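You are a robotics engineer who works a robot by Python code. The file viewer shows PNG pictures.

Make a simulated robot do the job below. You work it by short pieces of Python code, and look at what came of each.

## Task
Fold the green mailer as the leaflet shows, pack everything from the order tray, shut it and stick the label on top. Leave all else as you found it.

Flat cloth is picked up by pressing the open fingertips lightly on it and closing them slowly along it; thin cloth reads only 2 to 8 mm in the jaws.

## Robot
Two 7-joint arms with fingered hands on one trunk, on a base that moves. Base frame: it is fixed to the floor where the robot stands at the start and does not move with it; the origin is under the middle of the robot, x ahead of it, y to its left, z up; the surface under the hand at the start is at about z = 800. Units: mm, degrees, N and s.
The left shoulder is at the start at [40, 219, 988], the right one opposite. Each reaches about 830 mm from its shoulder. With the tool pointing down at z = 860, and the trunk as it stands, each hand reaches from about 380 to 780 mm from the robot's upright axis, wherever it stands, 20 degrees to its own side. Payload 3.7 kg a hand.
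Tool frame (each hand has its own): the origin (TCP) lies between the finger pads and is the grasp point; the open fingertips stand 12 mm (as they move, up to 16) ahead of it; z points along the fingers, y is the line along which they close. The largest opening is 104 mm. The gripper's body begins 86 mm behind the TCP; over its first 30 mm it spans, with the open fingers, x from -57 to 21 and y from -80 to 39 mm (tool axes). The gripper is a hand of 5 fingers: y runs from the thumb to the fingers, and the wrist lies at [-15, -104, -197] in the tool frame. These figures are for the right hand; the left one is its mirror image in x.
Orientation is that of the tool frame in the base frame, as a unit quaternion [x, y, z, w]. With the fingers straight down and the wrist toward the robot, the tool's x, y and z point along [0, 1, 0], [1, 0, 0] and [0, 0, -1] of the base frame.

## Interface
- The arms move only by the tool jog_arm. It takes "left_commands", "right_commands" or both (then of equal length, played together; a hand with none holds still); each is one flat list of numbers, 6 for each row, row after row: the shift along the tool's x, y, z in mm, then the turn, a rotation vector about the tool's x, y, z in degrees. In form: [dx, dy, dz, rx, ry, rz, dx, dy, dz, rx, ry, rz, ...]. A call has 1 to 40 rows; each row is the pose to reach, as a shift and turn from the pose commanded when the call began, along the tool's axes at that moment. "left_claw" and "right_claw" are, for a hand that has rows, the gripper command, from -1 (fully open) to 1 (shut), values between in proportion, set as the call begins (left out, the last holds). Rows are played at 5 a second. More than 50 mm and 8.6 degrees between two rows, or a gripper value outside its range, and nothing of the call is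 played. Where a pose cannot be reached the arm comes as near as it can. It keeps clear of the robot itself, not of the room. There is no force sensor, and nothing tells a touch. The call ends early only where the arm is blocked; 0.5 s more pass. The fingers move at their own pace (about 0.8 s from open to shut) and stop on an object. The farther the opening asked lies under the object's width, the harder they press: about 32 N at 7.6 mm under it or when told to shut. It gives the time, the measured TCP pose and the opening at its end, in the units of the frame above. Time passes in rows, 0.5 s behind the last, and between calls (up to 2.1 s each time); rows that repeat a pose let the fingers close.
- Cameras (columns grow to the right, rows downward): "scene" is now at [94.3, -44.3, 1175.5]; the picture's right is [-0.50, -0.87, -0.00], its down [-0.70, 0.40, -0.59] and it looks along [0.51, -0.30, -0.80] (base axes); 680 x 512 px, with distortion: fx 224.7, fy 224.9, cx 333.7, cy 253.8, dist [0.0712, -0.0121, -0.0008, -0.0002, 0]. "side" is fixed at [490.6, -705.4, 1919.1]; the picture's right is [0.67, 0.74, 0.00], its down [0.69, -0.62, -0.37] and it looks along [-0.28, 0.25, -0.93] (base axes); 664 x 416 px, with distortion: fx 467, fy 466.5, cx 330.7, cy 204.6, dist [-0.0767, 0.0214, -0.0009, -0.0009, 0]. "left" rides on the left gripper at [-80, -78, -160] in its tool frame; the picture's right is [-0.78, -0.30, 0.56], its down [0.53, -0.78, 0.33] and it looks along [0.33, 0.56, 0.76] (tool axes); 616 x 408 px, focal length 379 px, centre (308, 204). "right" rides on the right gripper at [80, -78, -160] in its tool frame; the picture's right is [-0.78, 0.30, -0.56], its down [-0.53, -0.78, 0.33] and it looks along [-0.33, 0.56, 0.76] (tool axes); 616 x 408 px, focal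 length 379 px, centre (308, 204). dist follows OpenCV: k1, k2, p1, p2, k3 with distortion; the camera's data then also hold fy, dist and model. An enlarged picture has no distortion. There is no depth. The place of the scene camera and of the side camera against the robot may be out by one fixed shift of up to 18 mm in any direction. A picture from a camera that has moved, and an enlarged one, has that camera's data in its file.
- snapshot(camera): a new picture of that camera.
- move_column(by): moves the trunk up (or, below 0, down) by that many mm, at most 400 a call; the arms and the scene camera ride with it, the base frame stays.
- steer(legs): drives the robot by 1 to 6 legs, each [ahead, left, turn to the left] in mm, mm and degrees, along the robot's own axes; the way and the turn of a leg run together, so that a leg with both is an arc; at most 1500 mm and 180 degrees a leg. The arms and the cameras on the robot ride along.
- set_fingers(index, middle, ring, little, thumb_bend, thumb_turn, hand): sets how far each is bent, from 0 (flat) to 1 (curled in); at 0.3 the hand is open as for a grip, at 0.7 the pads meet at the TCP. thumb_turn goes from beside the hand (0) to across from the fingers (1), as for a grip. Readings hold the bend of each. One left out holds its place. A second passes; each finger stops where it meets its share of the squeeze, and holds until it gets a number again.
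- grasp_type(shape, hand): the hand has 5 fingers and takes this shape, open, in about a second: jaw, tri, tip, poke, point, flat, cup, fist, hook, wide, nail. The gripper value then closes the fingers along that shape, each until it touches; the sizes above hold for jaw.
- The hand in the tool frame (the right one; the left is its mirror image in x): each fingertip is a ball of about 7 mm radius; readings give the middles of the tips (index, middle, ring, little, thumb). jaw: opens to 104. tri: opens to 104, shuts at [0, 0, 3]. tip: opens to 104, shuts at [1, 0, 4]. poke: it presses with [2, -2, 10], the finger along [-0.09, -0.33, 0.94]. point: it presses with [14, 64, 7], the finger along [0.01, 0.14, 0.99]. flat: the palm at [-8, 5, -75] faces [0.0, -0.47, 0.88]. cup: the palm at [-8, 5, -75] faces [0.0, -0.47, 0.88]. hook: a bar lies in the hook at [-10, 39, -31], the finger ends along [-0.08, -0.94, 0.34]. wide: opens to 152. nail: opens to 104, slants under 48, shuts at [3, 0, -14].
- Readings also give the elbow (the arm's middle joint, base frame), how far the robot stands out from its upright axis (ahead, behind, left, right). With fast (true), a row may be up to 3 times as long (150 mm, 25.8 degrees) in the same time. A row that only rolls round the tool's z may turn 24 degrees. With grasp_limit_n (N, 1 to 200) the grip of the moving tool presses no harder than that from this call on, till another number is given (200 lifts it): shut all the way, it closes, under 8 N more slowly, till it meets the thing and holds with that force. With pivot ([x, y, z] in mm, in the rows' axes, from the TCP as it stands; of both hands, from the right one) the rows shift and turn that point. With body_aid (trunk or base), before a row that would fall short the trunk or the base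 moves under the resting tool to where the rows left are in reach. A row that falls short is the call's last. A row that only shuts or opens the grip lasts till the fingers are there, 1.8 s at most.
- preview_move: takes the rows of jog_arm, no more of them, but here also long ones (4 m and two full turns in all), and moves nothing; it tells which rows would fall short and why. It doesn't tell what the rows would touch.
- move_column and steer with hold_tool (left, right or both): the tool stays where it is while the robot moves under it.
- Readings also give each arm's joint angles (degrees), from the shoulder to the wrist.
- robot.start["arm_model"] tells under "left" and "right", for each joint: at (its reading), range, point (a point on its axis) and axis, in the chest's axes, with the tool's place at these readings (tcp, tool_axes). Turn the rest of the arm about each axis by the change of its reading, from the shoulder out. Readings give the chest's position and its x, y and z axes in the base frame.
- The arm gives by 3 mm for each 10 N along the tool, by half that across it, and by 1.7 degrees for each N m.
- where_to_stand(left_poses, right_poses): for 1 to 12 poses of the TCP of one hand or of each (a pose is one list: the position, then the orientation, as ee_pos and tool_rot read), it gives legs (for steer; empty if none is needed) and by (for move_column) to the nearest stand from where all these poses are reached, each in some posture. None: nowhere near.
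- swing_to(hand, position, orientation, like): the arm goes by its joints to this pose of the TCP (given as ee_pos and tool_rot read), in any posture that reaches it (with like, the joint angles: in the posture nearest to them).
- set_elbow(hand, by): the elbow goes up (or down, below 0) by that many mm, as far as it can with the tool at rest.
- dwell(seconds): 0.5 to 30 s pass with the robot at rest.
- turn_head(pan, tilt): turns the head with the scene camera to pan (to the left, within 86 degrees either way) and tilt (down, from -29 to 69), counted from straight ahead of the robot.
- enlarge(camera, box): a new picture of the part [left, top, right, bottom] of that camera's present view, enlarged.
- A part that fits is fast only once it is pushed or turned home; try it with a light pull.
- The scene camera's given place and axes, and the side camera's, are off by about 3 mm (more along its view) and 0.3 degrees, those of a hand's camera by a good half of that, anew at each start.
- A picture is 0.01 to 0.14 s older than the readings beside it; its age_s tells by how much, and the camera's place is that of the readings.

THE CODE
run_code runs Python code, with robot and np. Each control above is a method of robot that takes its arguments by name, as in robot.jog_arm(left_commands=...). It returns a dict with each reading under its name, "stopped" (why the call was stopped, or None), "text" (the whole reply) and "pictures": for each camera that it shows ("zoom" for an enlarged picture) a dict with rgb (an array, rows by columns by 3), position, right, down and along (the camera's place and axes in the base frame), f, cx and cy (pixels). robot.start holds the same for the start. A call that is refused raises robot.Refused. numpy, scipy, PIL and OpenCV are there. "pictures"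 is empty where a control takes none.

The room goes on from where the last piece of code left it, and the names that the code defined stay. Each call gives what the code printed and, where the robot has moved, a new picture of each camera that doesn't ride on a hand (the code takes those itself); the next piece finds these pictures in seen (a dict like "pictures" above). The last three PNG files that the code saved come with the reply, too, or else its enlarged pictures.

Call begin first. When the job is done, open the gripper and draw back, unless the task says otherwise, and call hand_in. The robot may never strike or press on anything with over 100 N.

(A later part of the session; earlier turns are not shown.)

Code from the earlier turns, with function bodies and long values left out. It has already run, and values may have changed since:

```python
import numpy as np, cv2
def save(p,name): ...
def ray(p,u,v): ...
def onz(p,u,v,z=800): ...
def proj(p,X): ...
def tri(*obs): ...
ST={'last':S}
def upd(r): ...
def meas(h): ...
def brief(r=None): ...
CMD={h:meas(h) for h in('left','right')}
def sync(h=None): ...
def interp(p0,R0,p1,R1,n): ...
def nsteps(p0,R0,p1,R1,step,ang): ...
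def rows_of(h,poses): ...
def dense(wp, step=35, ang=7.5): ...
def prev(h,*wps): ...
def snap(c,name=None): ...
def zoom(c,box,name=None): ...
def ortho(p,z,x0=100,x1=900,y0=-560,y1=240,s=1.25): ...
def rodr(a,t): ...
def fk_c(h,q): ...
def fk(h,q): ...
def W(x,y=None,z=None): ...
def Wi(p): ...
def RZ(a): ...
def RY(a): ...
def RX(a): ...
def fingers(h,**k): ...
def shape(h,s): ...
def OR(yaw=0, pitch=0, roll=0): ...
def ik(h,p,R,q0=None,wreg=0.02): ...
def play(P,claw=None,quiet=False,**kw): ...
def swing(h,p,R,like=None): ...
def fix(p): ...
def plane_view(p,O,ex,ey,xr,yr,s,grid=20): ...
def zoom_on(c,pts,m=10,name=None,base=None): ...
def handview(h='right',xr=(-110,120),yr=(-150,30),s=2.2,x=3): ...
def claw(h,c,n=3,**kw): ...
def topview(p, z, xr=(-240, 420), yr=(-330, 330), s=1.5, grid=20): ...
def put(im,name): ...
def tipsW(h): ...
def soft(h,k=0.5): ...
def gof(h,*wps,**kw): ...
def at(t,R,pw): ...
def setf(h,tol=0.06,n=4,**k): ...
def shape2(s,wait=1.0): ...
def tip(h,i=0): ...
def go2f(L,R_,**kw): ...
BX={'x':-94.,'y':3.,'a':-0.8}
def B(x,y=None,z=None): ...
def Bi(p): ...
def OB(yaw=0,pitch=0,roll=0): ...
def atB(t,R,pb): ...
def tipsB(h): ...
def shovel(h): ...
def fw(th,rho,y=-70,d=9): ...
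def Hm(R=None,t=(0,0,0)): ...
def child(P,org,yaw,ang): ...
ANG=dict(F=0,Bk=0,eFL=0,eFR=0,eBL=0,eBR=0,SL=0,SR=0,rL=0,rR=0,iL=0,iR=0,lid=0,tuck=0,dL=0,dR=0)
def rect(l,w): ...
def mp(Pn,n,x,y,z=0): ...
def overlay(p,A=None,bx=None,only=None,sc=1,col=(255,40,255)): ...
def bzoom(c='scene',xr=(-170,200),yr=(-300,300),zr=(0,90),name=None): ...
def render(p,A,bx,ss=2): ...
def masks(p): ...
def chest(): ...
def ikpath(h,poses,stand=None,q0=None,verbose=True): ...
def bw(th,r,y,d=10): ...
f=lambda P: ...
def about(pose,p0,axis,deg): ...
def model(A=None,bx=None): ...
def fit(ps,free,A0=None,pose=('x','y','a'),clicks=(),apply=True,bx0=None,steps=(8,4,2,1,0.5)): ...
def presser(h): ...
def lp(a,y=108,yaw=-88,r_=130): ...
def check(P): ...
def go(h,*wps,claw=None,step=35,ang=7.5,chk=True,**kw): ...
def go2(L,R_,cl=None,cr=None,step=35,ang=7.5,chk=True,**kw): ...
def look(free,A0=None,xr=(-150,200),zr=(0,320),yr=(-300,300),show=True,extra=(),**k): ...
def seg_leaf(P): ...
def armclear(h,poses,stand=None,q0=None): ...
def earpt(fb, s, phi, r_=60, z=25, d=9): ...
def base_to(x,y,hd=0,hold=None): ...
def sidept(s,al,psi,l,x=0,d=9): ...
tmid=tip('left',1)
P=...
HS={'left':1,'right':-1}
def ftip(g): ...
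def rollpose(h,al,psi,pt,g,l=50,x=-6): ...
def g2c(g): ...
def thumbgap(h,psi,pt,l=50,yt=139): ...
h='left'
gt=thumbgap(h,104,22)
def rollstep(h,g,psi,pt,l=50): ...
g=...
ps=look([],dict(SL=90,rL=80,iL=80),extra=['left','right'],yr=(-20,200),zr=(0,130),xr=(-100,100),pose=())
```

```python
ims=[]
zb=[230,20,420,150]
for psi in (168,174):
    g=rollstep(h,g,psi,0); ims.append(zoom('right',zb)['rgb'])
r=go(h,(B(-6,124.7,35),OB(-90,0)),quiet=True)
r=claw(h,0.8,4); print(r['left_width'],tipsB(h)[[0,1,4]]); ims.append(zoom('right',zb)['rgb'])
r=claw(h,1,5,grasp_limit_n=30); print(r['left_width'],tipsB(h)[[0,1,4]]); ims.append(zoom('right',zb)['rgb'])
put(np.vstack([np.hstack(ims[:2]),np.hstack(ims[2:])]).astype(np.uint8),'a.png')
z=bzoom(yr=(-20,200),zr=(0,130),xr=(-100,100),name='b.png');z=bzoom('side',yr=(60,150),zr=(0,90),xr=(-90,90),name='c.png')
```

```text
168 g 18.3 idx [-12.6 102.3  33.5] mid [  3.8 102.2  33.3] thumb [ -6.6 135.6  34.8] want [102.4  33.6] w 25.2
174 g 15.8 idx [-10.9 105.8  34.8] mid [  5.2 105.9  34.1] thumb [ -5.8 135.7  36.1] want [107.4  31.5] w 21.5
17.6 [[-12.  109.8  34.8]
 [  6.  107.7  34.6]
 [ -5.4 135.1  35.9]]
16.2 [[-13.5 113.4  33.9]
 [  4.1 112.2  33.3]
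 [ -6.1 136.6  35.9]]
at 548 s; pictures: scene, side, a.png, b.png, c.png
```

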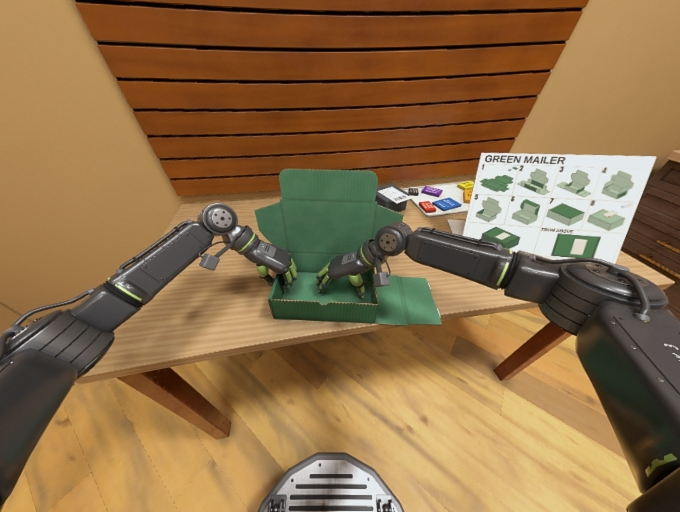

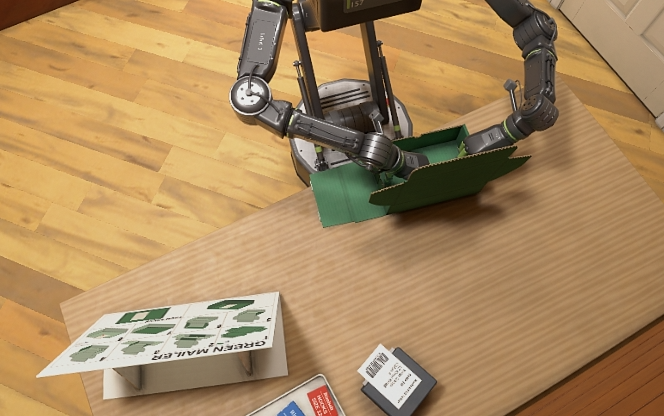

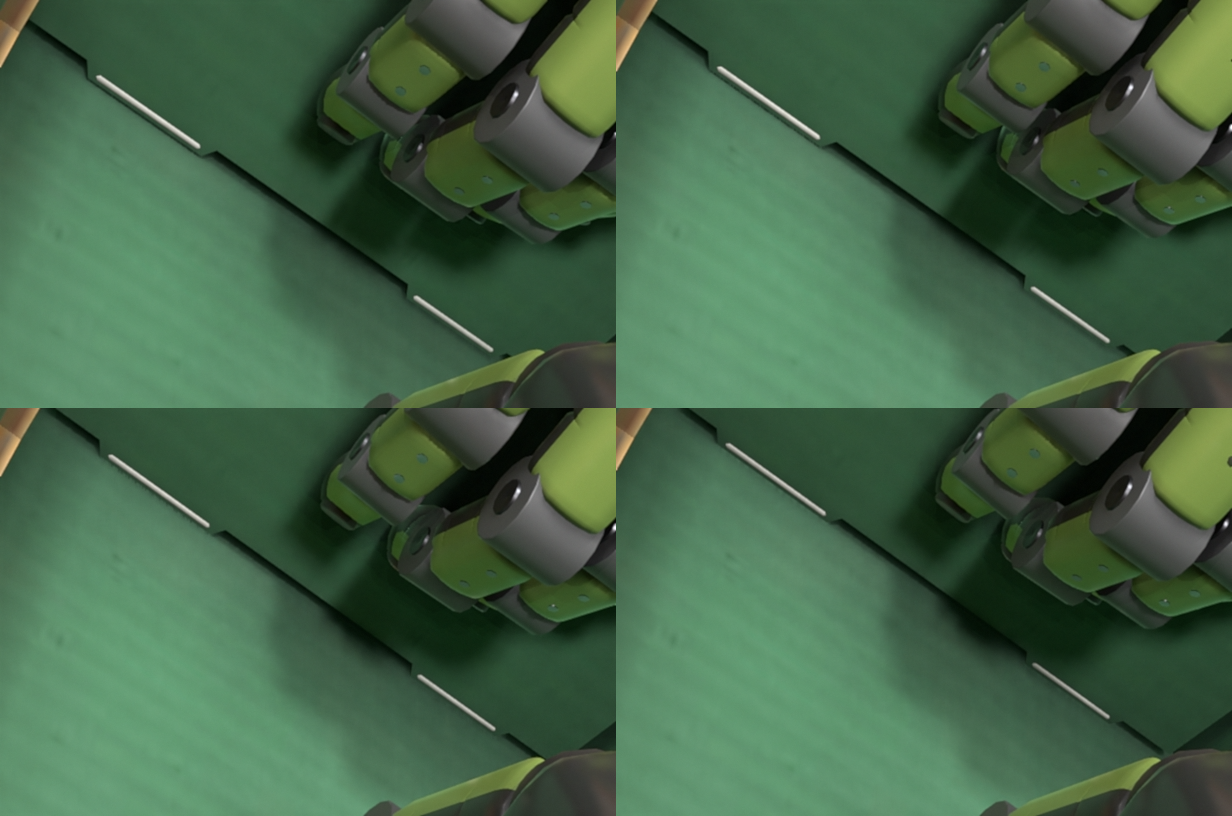

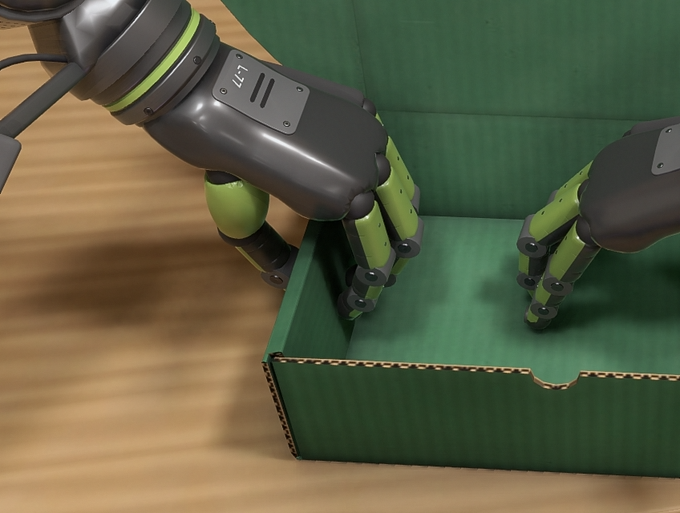

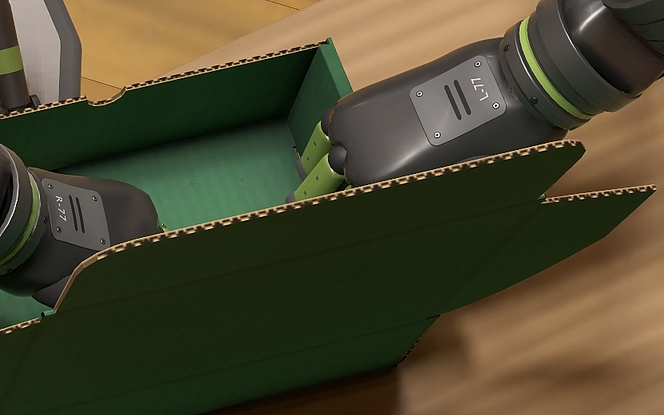

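```python
ims=[]
r=claw(h,g2c(18),4,grasp_limit_n=200); print(r['left_width'])
r=go(h,(B(-6,121,19),OB(-90,0)),step=4); ims.append(zoom('right',zb)['rgb'])
r=go(h,(B(-6,123,19),OB(-90,0)),claw=0.8,quiet=True); r=claw(h,0.8,3); print(r['left_width'],tipsB(h)[[0,1,4]]); ims.append(zoom('right',zb)['rgb'])
r=go(h,(B(-6,124.7,19),OB(-90,0)),claw=1,quiet=True); r=claw(h,1,5); print(r['left_width'],tipsB(h)[[0,1,4]]); ims.append(zoom('right',zb)['rgb'])
r=upd(robot.dwell(seconds=2)); print(r['left_width']); ims.append(zoom('right',zb)['rgb'])
put(np.vstack([np.hstack(ims[:2]),np.hstack(ims[2:])]).astype(np.uint8),'a.png')
z=bzoom(yr=(-20,200),zr=(0,130),xr=(-100,100),name='b.png');z=bzoom('side',yr=(60,150),zr=(0,90),xr=(-90,90),name='c.png')
```

```text
21.1
left W [-76.1  92.8  16.9] err [ 0.3  0.1 -2.1] rot err 0.1 w 22.9 elb [-262.3  378.6  169.6] q [ 56  34 -51  80  91 -82 -59]
11.2 [[-11.  112.9  13.3]
 [  3.7 112.2  13.5]
 [ -6.  134.6  14.1]]
5.8 [[-15.3 117.6  14.6]
 [  6.1 116.6  15. ]
 [ -6.5 135.3  15.3]]
5.8
at 559 s; pictures: scene, side, a.png, b.png, c.png
```

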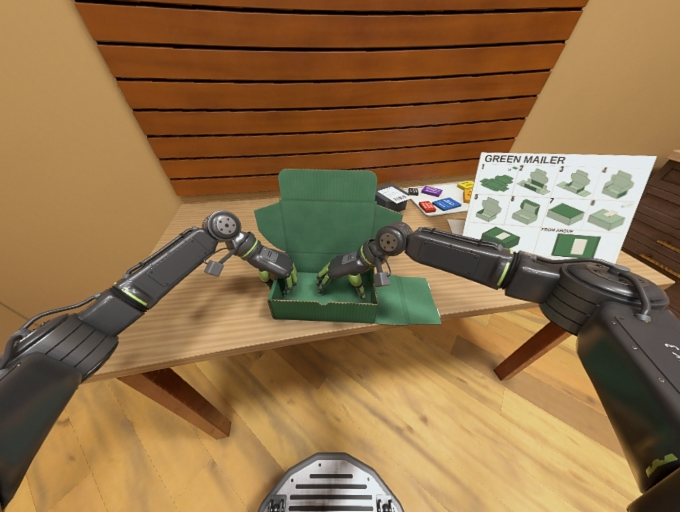

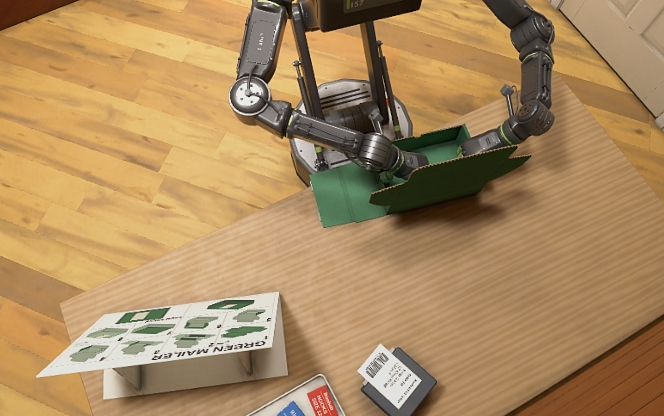

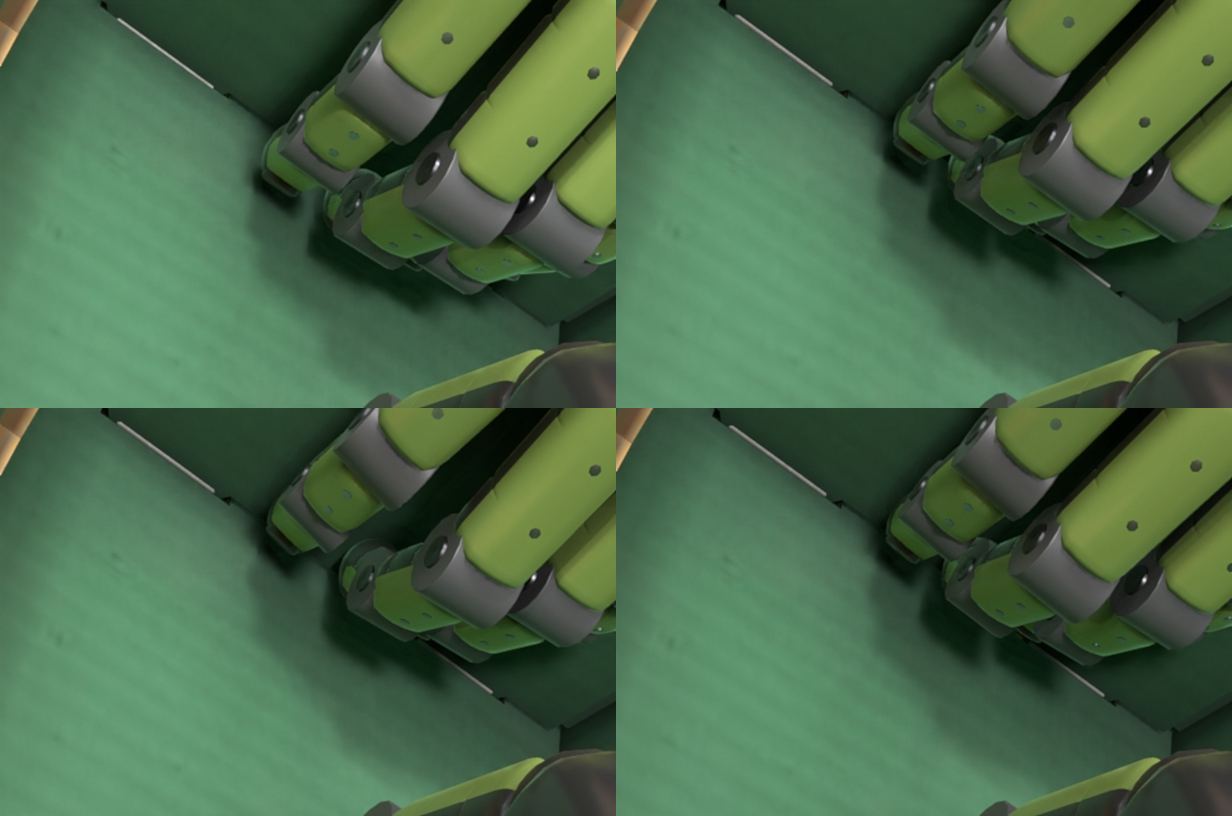

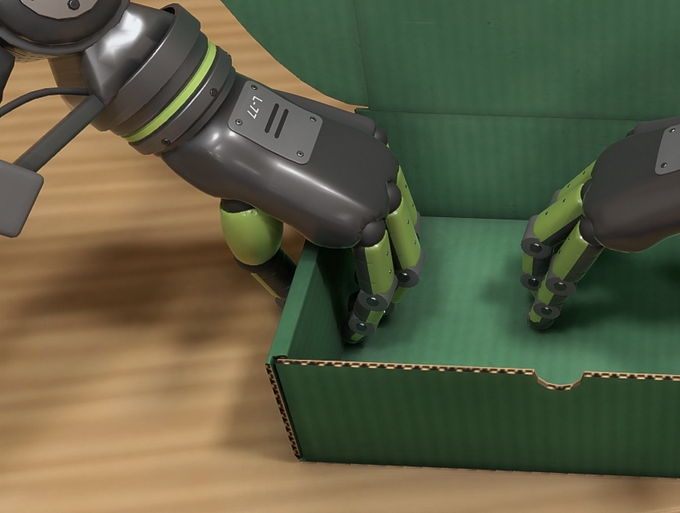

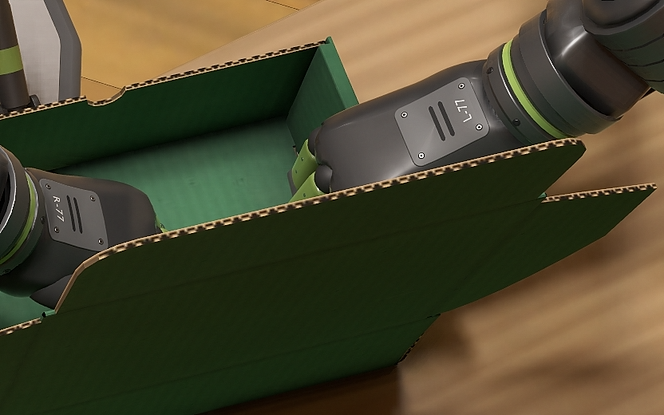

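```python
r=claw(h,0.2,5)
r=gof(h,(B(-6,124,125),None),step=15)
r=gof(h,(B(-30,290,140),OB(-80,10)))
ANG.update(SL=90,rL=90,iL=90)
ps=look([],show=False)
zoom('right',[230,0,470,160],'a.png')
z=bzoom(yr=(-20,200),zr=(0,130),xr=(-100,100),name='b.png');z=bzoom('side',yr=(60,150),zr=(0,90),xr=(-90,90),name='c.png')
```

```text
left W [-75.2  96.9 124.3] err [ 0.6  1.3 -0.7] rot err 0.0 w 42.4 elb [-240.7  373.9  213.6] q [ 66  34 -48  82  95 -91 -51]
left W [-62.7 263.5 138.6] err [-1.1  0.8 -1.4] rot err 0.1 w 42.4 elb [-307.2  474.1  218.6] q [ 57  54 -35  78 109 -93 -63]
fit {'x': -98.0, 'y': -24.5, 'a': -12.82} {} cost 4338
at 567 s; pictures: scene, side, a.png, b.png, c.png
```

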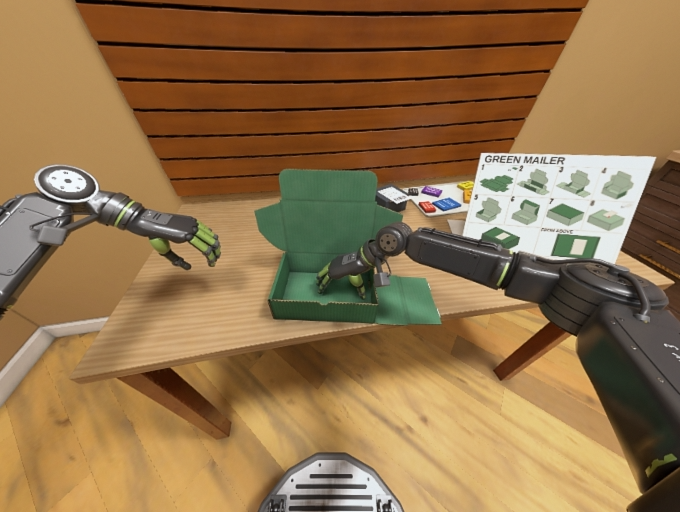

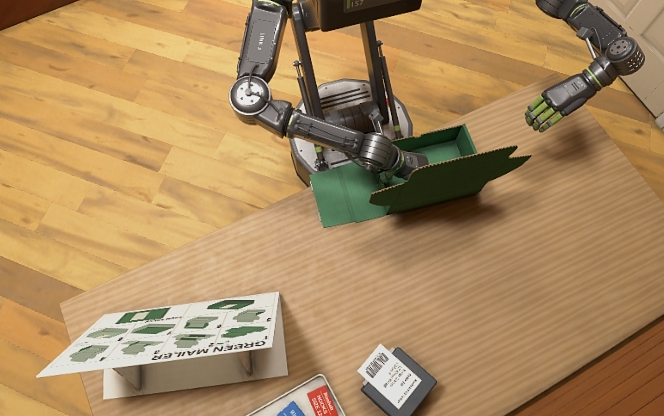

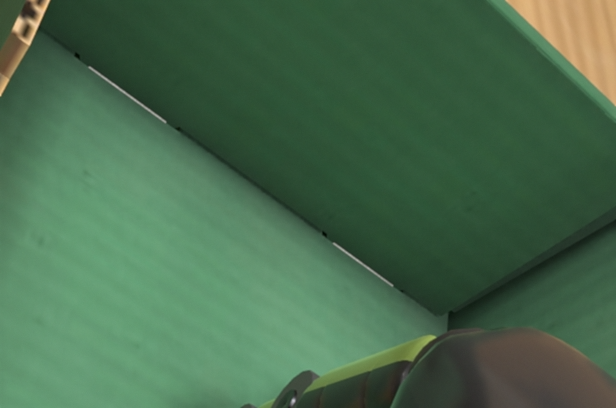

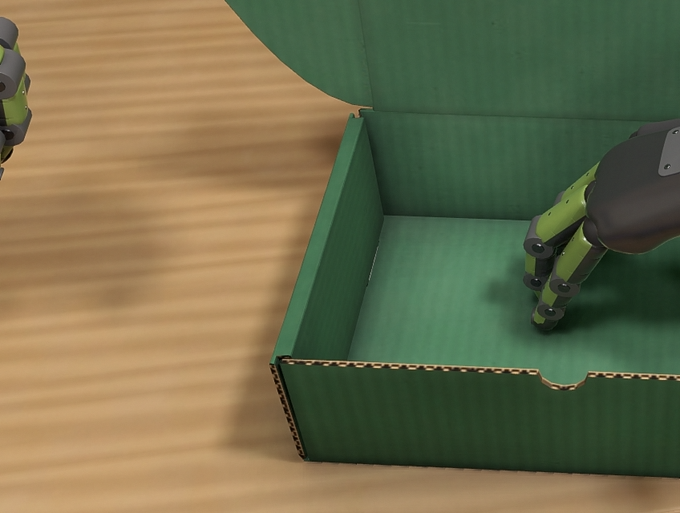

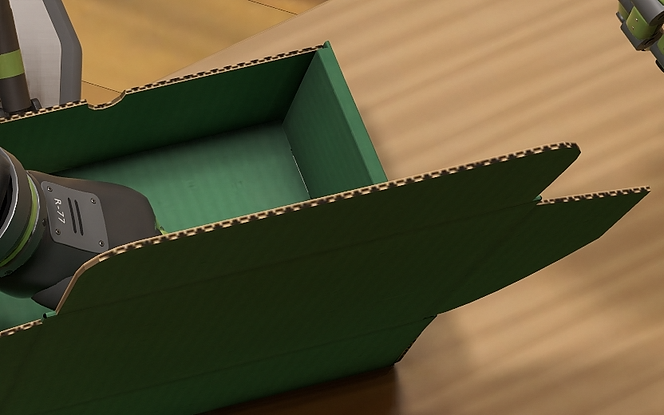

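```python
r=go('right',(CMD['right'][0]+np.array([0,0,20.]),None),step=6); soft('right')
r=gof('right',(B(-5,-42,120),None),step=25)
r=gof('right',(B(-30,-290,125),OB(82,12)))
shape('right','flat')
r=gof('left',(B(-70,120,135),OB(-50,3)))
base_to(-590,-50,-13,hold='both')
r=gof('left',(B(-81,-55,120),OB(-8,3)),claw=0.2)
tfr=tip('right'); print(ST['last']['right_fingertips'])
RRf=OB(88,22)
r=gof('right',atB(tfr,RRf,(-55,-335,70)))
ps=look(['Bk','lid','F'],extra=['left'])
```

```text
right W [-108.9  -66.5   27.9] err [-0.3 -0.1 -0.1] rot err 0.1 w 95.2 elb [-351.2 -363.5  251.3] q [ 77  31 -87  87  97 -52 -30]
right W [-111.7  -65.9  119.8] err [ 0.5 -1.6 -0.2] rot err 0.1 w 95.2 elb [-348.9 -368.7  295. ] q [ 85  32 -83  90 101 -60 -24]
right W [-194.2 -299.6  123.2] err [-2.6  1.  -1.8] rot err 0.1 w 95.2 elb [-520.1 -482.6  280.7] q [ 75  69 -73  92 128 -68 -65]
left W [-137.6  106.8  134.8] err [ 2.  -1.2 -0.2] rot err 0.1 w 42.4 elb [-292.   459.1  206.6] q [ 58  50 -46 119  76 -75   6]
base W [-587.2  -48.9] -13.4 None []
left W [-190.9  -60.5  121.3] err [-1.7 -0.4  1.3] rot err 0.5 w 42.4 elb [-224.7  249.2  186.8] q [  61   32  -61  137   39 -109   72]
[[11.3, 92.5, -20.9], [-11.2, 105.4, -18.9], [-33.0, 97.4, -23.7], [-55.1, 75.1, -36.7], [39.8, 56.4, -46.8]]
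right W [-236.7 -417.7   14. ] err [-1.6 -0.5 -2. ] rot err 0.2 w 0.2 elb [-547.4 -575.3  238.5] q [ 55  67 -71  83 141 -68 -95]
fit {'x': -99.0, 'y': -25.5, 'a': -12.57} {'Bk': 88.0, 'lid': -4.5, 'F': 92.0} cost 3889
at 583 s; pictures: scene, side, a.png, b.png, c.png
```

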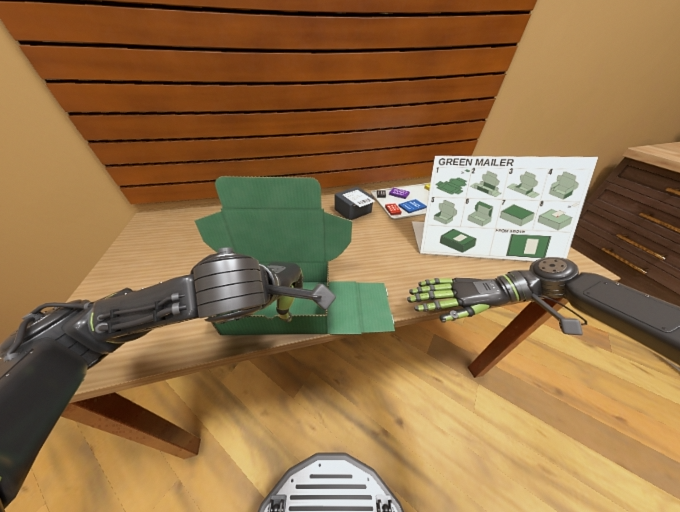

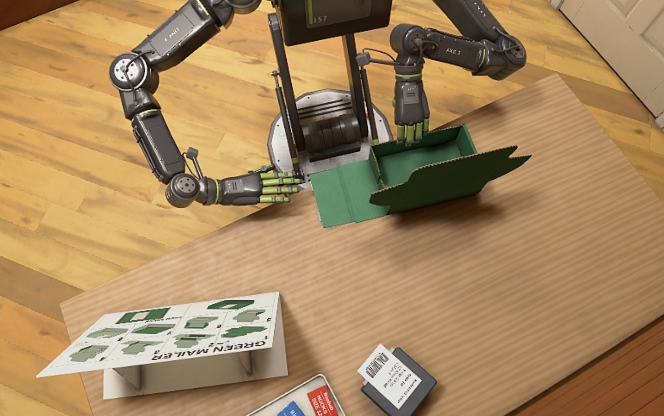

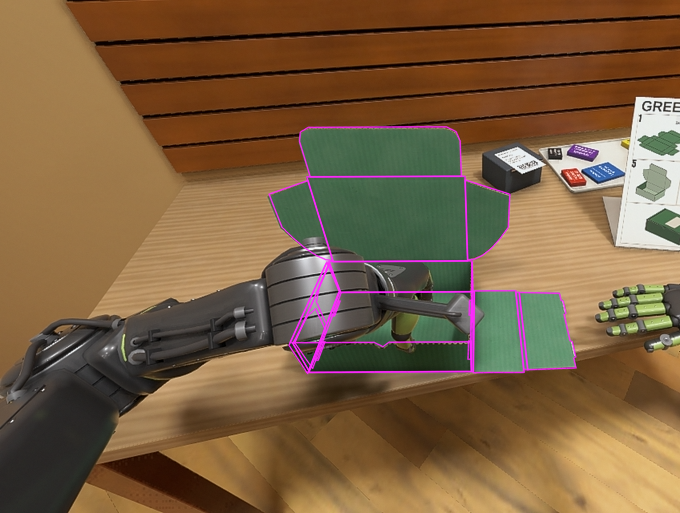

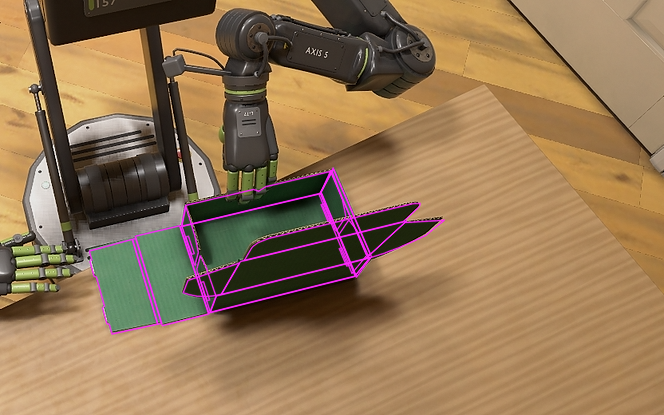

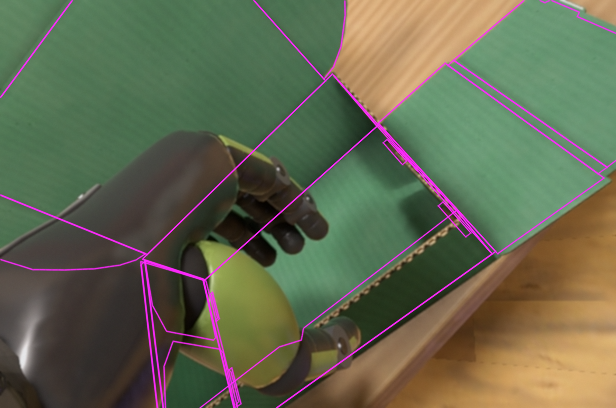

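```python
ANG['F']=88
r=gof('left',(B(-83,-55,100),OB(-8,3)))
r=go('left',(B(-83,-55,57),OB(-8,3)),step=15)
r=claw('left',1,6,grasp_limit_n=25)
G0=CMD['left']; a0=B(81,0,0); ax=B(0,100,0)-B(0,0,0); sh=W(38,0,0)-W(0,0,0)
def shf(p,v): return (p[0]+v,p[1])
r=go('left',*[about(G0,a0,ax,d) for d in(3,6)],shf(about(G0,a0,ax,6),sh),*[shf(about(G0,a0,ax,d),sh) for d in(10,14)],step=8)
BX['x']+=38
r=gof('right',atB(tfr,RRf,(-55,-335,24)),step=20)
zs=bzoom(xr=(-100,200),zr=(0,300)); zd=bzoom('side',xr=(-100,200),zr=(0,300)); pr=snap('right')
A,bx=fit([zs,zd],[],pose=('x','y','a','z','rx','ry'),apply=False,bx0=dict(z=20,rx=0,ry=14))
Pn=model(A,bx); print([Bi(mp(Pn,'iR',75,y)) for y in(-76,0,76)],tipsB('right'))
put(overlay(zs,A,bx),'a.png');put(overlay(zd,A,bx),'b.png');put(overlay(pr,A,bx),'c.png')
```

```text
left W [-191.2  -63.    99. ] err [ 0.8 -1.9 -1. ] rot err 0.4 w 42.4 elb [-228.2  258.6  195.1] q [  62   34  -66  137   37 -105   74]
left W [-191.1  -60.    57. ] err [0.9 1.2 0. ] rot err 0.1 w 42.4 elb [-241.4  275.2  170.2] q [ 56  36 -71 136  28 -99  74]
left W [-135.2  -64.4   95.4] err [0.6 0.7 0.4] rot err 0.1 w 0.0 elb [-219.3  255.   207. ] q [ 65  33 -61 117  53 -99  62]
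right W [-195.7 -419.4  -32. ] err [ 0.9 -0.7 -2. ] rot err 0.2 w 0.2 elb [-503.4 -556.8  206.5] q [ 54  57 -71  69 138 -71 -99]
fit {'x': -64.5, 'y': -13.0, 'a': -4.57, 'z': 16.0, 'rx': -0.62, 'ry': 12.5} {} cost 4236
[array([ -38.9, -283.5,   37. ]), array([  34.5, -273.2,   20.6]), array([ 108. , -262.8,    4.1])] [[ -53.7 -335.8   22.4]
 [ -31.  -323.6   24.8]
 [  -9.6 -333.6   26.2]
 [  11.6 -359.9   29.9]
 [ -84.  -377.5   32.6]]
at 593 s; pictures: scene, side, a.png, b.png, c.png
```

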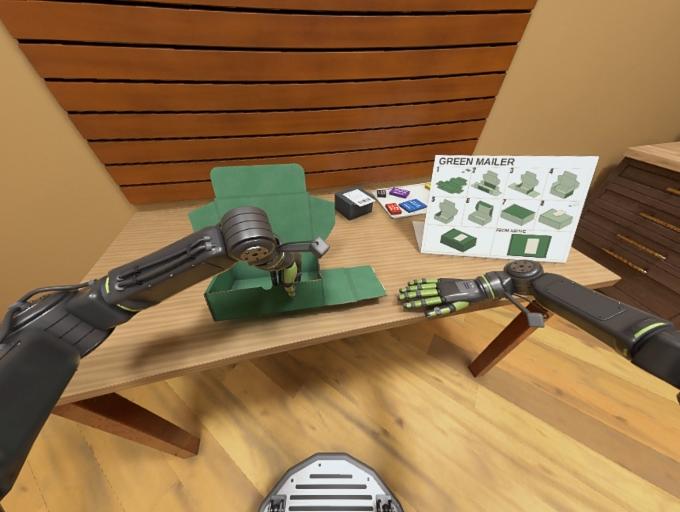

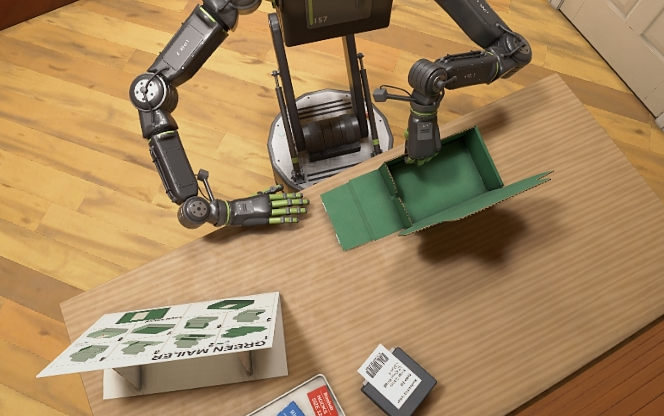

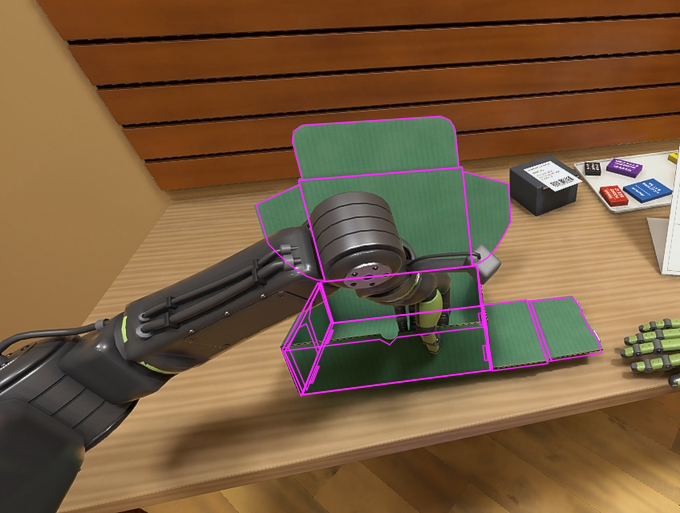

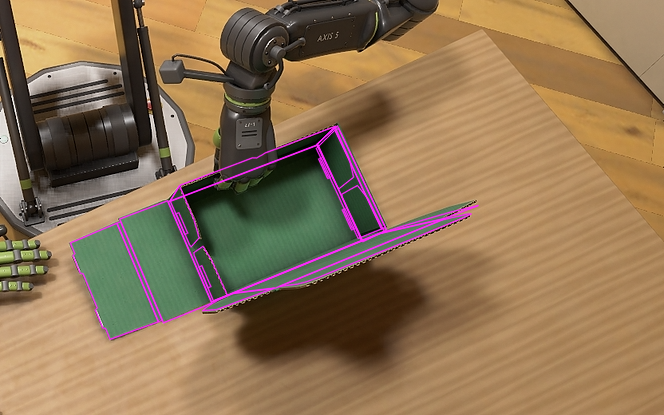

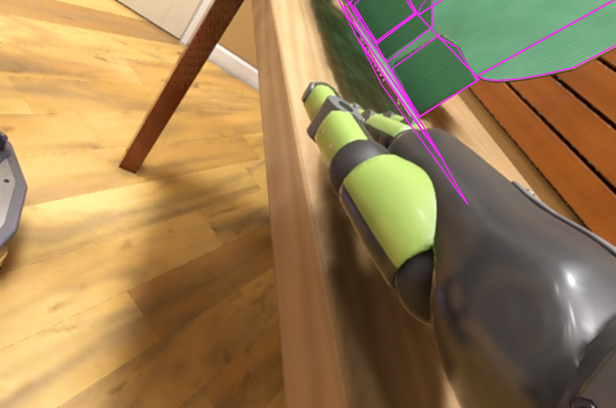

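```python
G1=shf(G0,sh); a1=a0+sh
BX.update(x=-66,y=-13,a=-4.6)
RRf=OB(84,22)
r=go('right',atB(tfr,RRf,(-60,-315,14)),atB(tfr,RRf,(-60,-245,14)),step=10)
print(tipsB('right'))
r=go('left',*[about(G1,a1,ax,d) for d in(10,6,3,0.5)],step=8)
r=claw('left',0.2,5)
r=gof('left',(G1[0]+np.array([0,0,65.]),None),step=15)
ps=look(['SR','iR'],dict(SR=9,iR=9),show=False)
r=gof('left',(B(-55,-10,128),OB(-30,0)),(B(-5,38,120),OB(-82,0)),claw=-1)
r=gof('left',(B(0,36,30),None),step=20); r=go('left',(B(0,36,8),None),step=4)
print(tipsB('left'),tipsB('right'))
ps=look(['SR','iR'],extra=['left'])
```

```text
right W [-151.3 -330.2  -40.2] err [-2.6  0.9 -0.2] rot err 0.2 w 0.2 elb [-445.6 -523.7  192.5] q [ 58  46 -75  68 135 -65 -94]
[[ -62.2 -243.1   14.8]
 [ -39.2 -233.1   17.9]
 [ -18.  -245.6   18.2]
 [   1.6 -271.4   22.7]
 [ -95.4 -284.2   24.3]]
left W [-153.9  -60.4   59.1] err [-0.4  0.8  0.7] rot err 0.3 w 0.4 elb [-242.3  277.7  176.8] q [ 57  37 -68 129  32 -94  69]
left W [-153.6  -61.7  123.3] err [ 0.4 -0.6  1.3] rot err 0.3 w 40.2 elb [-220.   266.3  205. ] q [  65   36  -63  131   42 -101   69]
fit {'x': -67.0, 'y': -6.0, 'a': -3.85} {'SR': 16.0, 'iR': -6.0} cost 4343
left W [-69.4  33.  120.6] err [0.  0.7 0.6] rot err 0.4 w 96.5 elb [-255.   340.5  232.1] q [ 64  51 -52  96  97 -78 -35]
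left W [-63.7  29.4  29.8] err [ 0.9 -0.5 -0.2] rot err 0.2 w 96.5 elb [-266.5  337.1  194.6] q [ 55  49 -54  93  92 -69 -41]
left W [-62.5  30.   12.5] err [2.1 0.1 4.5] rot err 1.0 w 96.3 elb [-275.1  337.4  185.3] q [ 52  49 -54  92  92 -66 -43]
[[  5.3 -22.7  10.8]
 [ 21.1 -19.5   9.4]
 [ 37.5 -19.1  13.7]
 [ 52.3 -13.4  32.2]
 [ -6.7  95.2  10.2]] [[ -63.4 -247.    14.1]
 [ -39.7 -237.9   18.2]
 [ -19.1 -250.3   18.5]
 [   0.2 -277.1   21.7]
 [ -97.  -287.8   24.6]]
fit {'x': -68.0, 'y': -9.0, 'a': -4.85} {'SR': 15.0, 'iR': 4.0} cost 2270
at 608 s; pictures: scene, side, a.png, b.png, c.png
```

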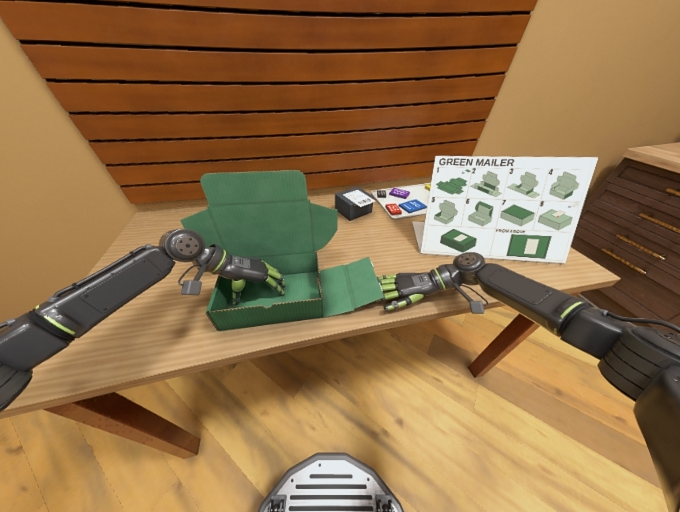

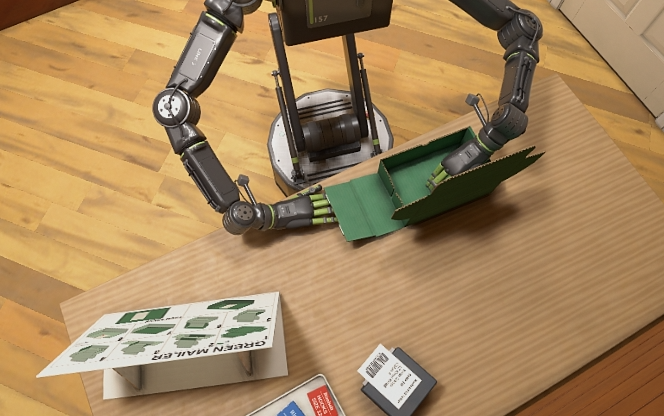

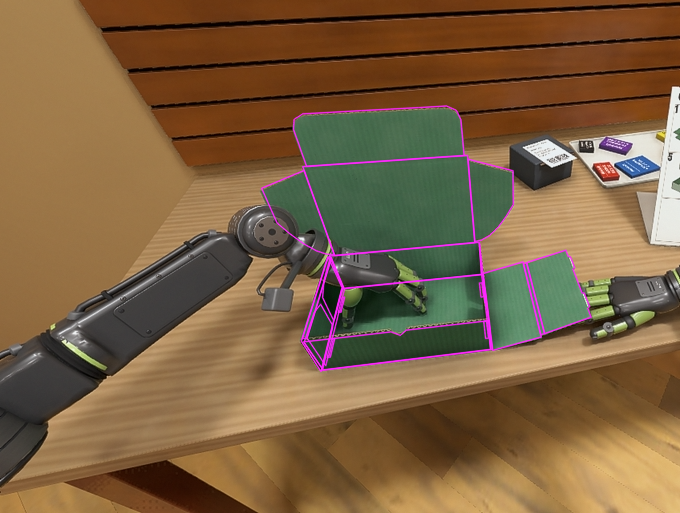

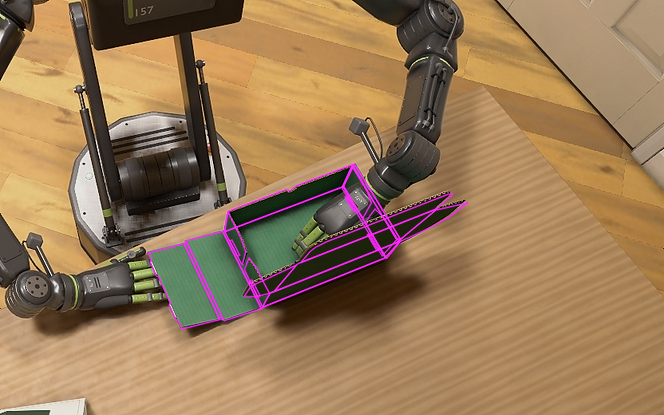

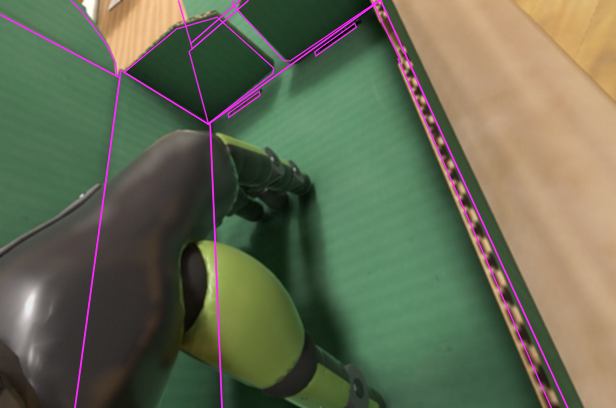

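```python
tmidr=tip('right',1)
P=[atB(tmidr,OB(86,20),sidept(-1,al,ps_,l,x)) for al,ps_,l,x in[(14,8,32,-35),(20,12,38,-28),(28,15,44,-20),(38,17,48,-10),(48,17,50,-5),(58,17,50,0)]]
P+=[atB(tmidr,OB(88,pt),sidept(-1,al,ps_,50,0)) for al,ps_,pt in[(68,17,18),(76,17,16),(84,17,14),(90,20,12),(90,30,10),(90,40,8),(90,50,6)]]
armclear('right',P[::3])
r=go('right',*P,step=10,ang=4)
ps=look(['rR','iR'],dict(SR=90,rR=23,iR=23),extra=['left'],yr=(-220,140),zr=(0,200),xr=(-100,100))
```

```text
[ 60  45 -76  66 134 -68 -94] e 0 elb [-441. -522.  201.] wr [-159. -504.  121.] leaf 180
[ 68  43 -75  67 133 -71 -86] e 0 elb [-422. -520.  226.] wr [-133. -492.  183.] leaf 188
[ 74  39 -77  70 130 -69 -77] e 0 elb [-394. -504.  247.] wr [-109. -434.  233.] leaf 223
[ 79  34 -81  76 124 -65 -65] e 0 elb [-371. -488.  267.] wr [-103. -368.  266.] leaf 267
[ 83  30 -85  77 119 -64 -58] e 0 elb [-355. -472.  281.] wr [ -99. -328.  279.] leaf 295
right W [-100.4 -203.    93.4] err [-1.1 -0.1 -0.5] rot err 0.5 w 0.2 elb [-355.6 -474.6  277.3] q [ 82  30 -84  78 118 -64 -57]
fit {'x': -67.5, 'y': -10.0, 'a': -5.1} {'rR': 26.0, 'iR': 21.5} cost 6035
at 617 s; pictures: scene, side, a.png, b.png, c.png
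```

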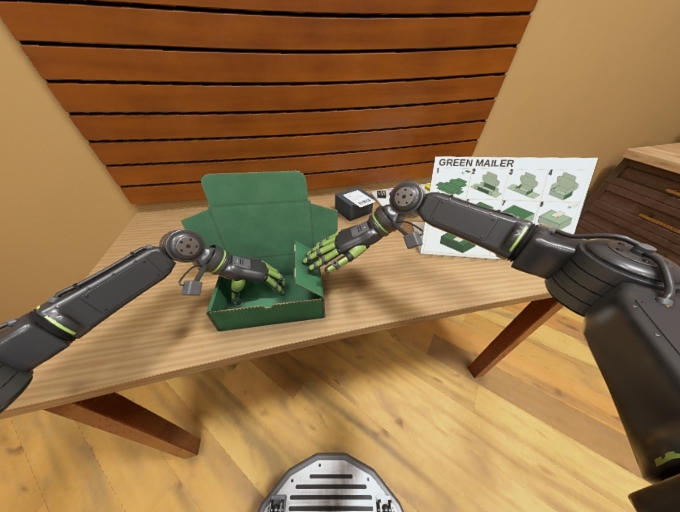

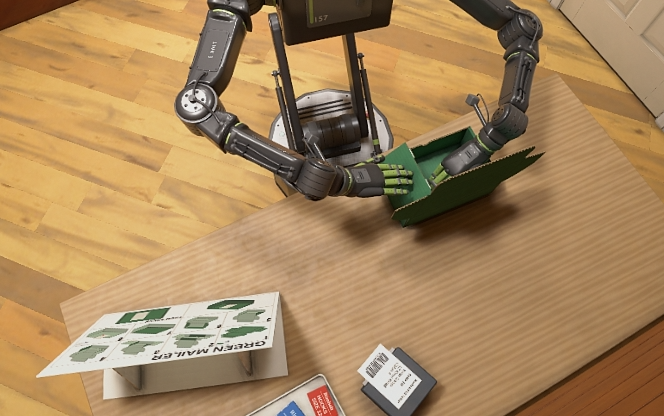

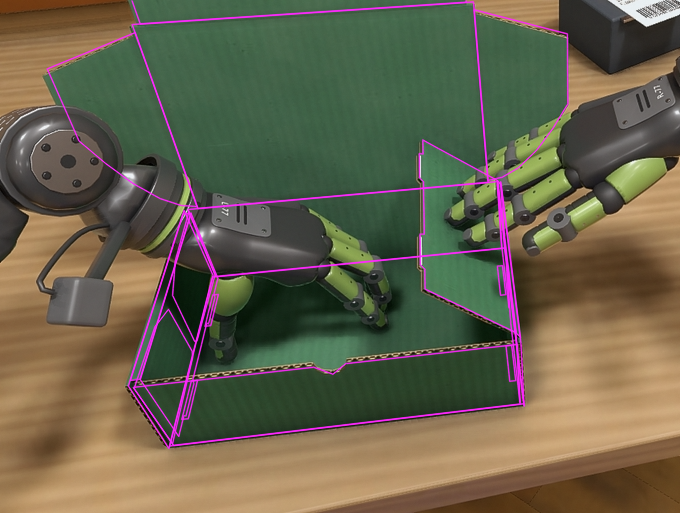

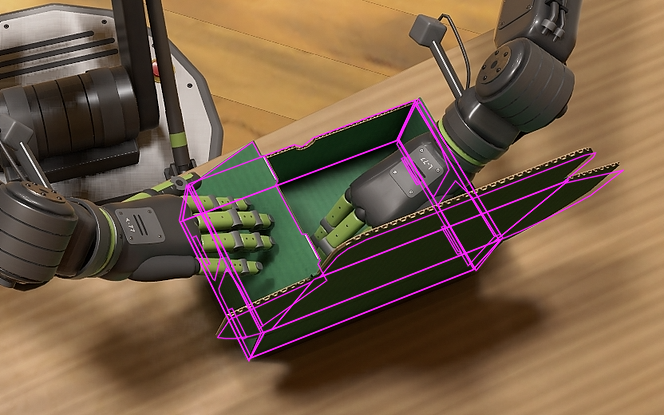

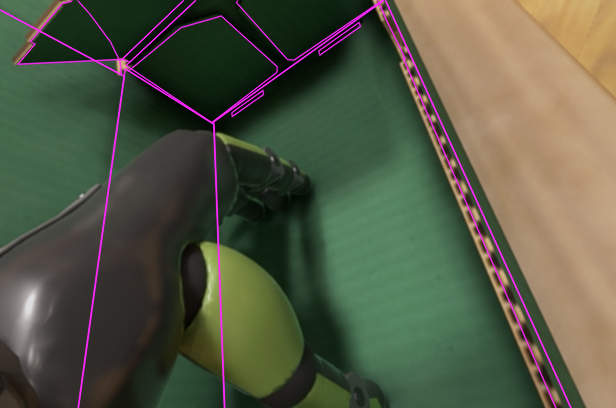

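```python
h='right'
P=[atB(tmidr,OB(90,pt),sidept(-1,90,ps_,52,0)) for ps_,pt in[(60,3),(70,0),(80,-3),(88,-6),(96,-9),(104,-12),(110,-14)]]
r=go(h,*P,step=8,ang=4); print(tipsB(h)[1])
bzoom(yr=(-200,20),zr=(0,130),xr=(-100,100),name='a.png')
P=[atB(tmidr,OB(90,pt),sidept(-1,al,ps_,52,0)) for al,ps_,pt in[(90,95,-10),(90,75,-3),(88,55,3),(75,45,8),(62,40,12),(48,35,14)]]
r=go(h,*P,step=15,ang=5); soft(h)
r=gof(h,atB(tmidr,OB(88,15),(0,-250,150)))
shape(h,'jaw'); upd(robot.dwell(seconds=1))
ps=look(['SR','rR','iR'],dict(SR=67,rR=35,iR=25),show=False,yr=(-260,140),zr=(0,200),xr=(-100,100))
put(overlay(ps[0]),'b.png'); put(overlay(snap('left')),'c.png')
```

```text
right W [ -96.5 -184.4   82.2] err [-2.1  2.6  1.4] rot err 0.3 w 0.2 elb [-319.5 -421.2  317.5] q [ 91  19 -94  74 108 -70 -46]
[ -2.6 -67.6  75.8]
right W [-104.2 -304.4   70.4] err [ 0.7 -0.1 -0.8] rot err 0.3 w 0.2 elb [-392.6 -506.   254.6] q [ 76  39 -79  66 129 -74 -80]
right W [-112.3 -354.6  105.3] err [ 0.5 -0.1  1.8] rot err 0.1 w 0.2 elb [-412.1 -524.2  262.9] q [ 78  44 -76  65 131 -80 -80]
fit {'x': -67.0, 'y': -9.5, 'a': -4.97} {'SR': 67.0, 'rR': 33.0, 'iR': 24.5} cost 5577
at 630 s; pictures: scene, side, a.png, b.png, c.png
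```

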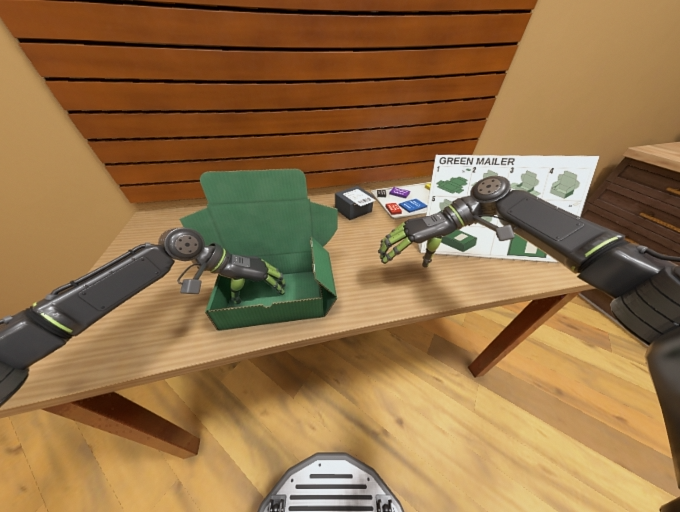

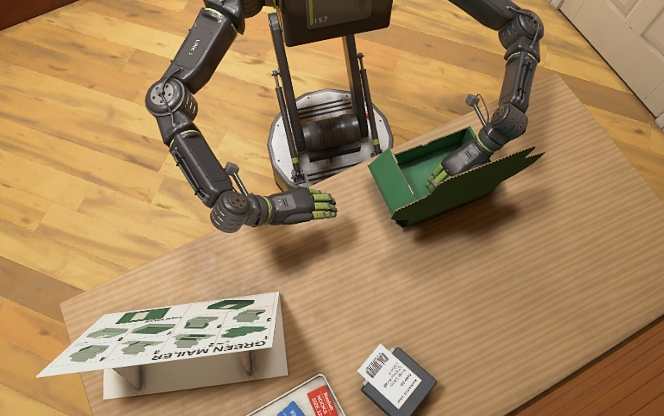

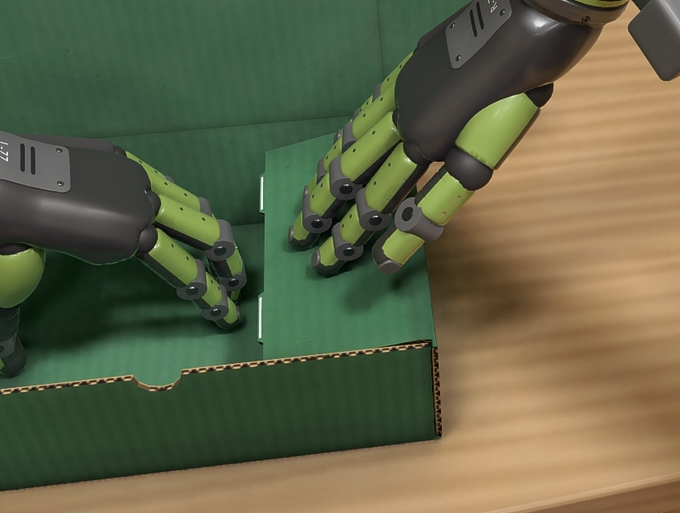

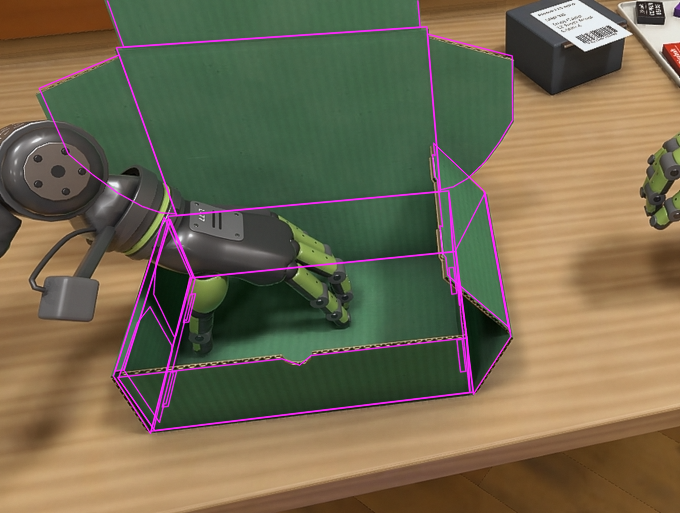

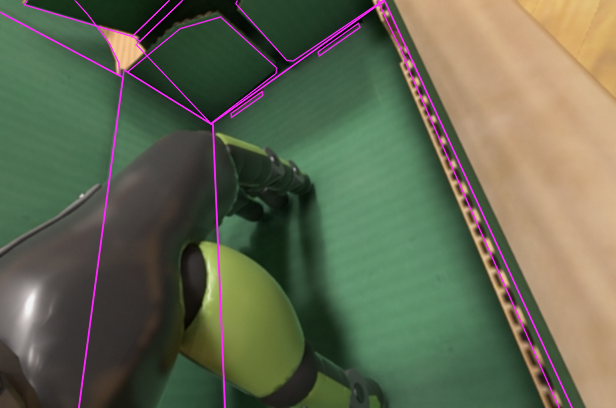

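```python
r=gof(h,rollpose(h,55,50,22,59),claw=-1)
r=go(h,*[rollpose(h,al,ps_,22,59) for al,ps_ in[(65,58),(73,63),(81,68),(88,74),(90,84),(90,94),(90,104)]],step=8)
gt=thumbgap(h,104,22)
for g in np.linspace(59,gt,5)[1:]:
    r=go(h,rollpose(h,90,104,22,g),rollpose(h,90,104,22,g),claw=g2c(g),quiet=True,chk=False,grasp_limit_n=200)
print(tipsB(h)[[0,1,4]])
g=gt
for psi,pt,l in[(116,18,50),(128,13,52),(138,9,54),(147,5,56),(155,2,58),(162,0,60)]:
    g=rollstep(h,g,psi,pt,l)
bzoom(yr=(-200,20),zr=(0,130),xr=(-100,100),name='a.png'); snap('left','b.png')
```

```text
right W [ -93.3 -233.3  104.2] err [-0.8  0.5  0.5] rot err 0.5 w 101.9 elb [-374.8 -489.2  253. ] q [ 75  34 -76  69 132 -69 -75]
right W [ -84.4 -136.1   61.7] err [-0.3  0.6  0.1] rot err 0.4 w 102.5 elb [-345.5 -446.5  229.4] q [ 72  24 -80  69 129 -58 -72]
[[ -12.2  -71.3   80.9]
 [   4.   -70.8   80.9]
 [  -7.1 -136.7   53.4]]
116 g 34.4 idx [-11.3 -74.9  67.6] mid [  5.3 -72.3  69.3] thumb [  -6.1 -137.9   48.4] want [-73.7  69.5] w 52.7
128 g 32.5 idx [-12. -76.  58.] mid [  5.  -74.3  58.4] thumb [  -6.1 -140.    44.2] want [-75.7  57.8] w 51.3
138 g 30.3 idx [-12.1 -79.2  47.4] mid [  5.5 -78.4  47.9] thumb [  -5.1 -137.9   38.7] want [-79.2  48.1] w 45.5
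147 g 27.7 idx [-11.4 -84.2  37.1] mid [  5.  -83.2  37.8] thumb [  -7.2 -136.9   34.5] want [-83.8  39.7] w 40.0
155 g 25.0 idx [-13.2 -86.9  33.1] mid [  4.3 -86.7  33.2] thumb [  -6.6 -136.1   32.5] want [-89.1  32.6] w 35.4
162 g 22.2 idx [-12.1 -97.7  25.6] mid [  5.3 -98.   25.5] thumb [  -6.9 -136.    26.7] want [-94.6  26.7] w 30.3
at 653 s; pictures: scene, side, a.png, b.png
```

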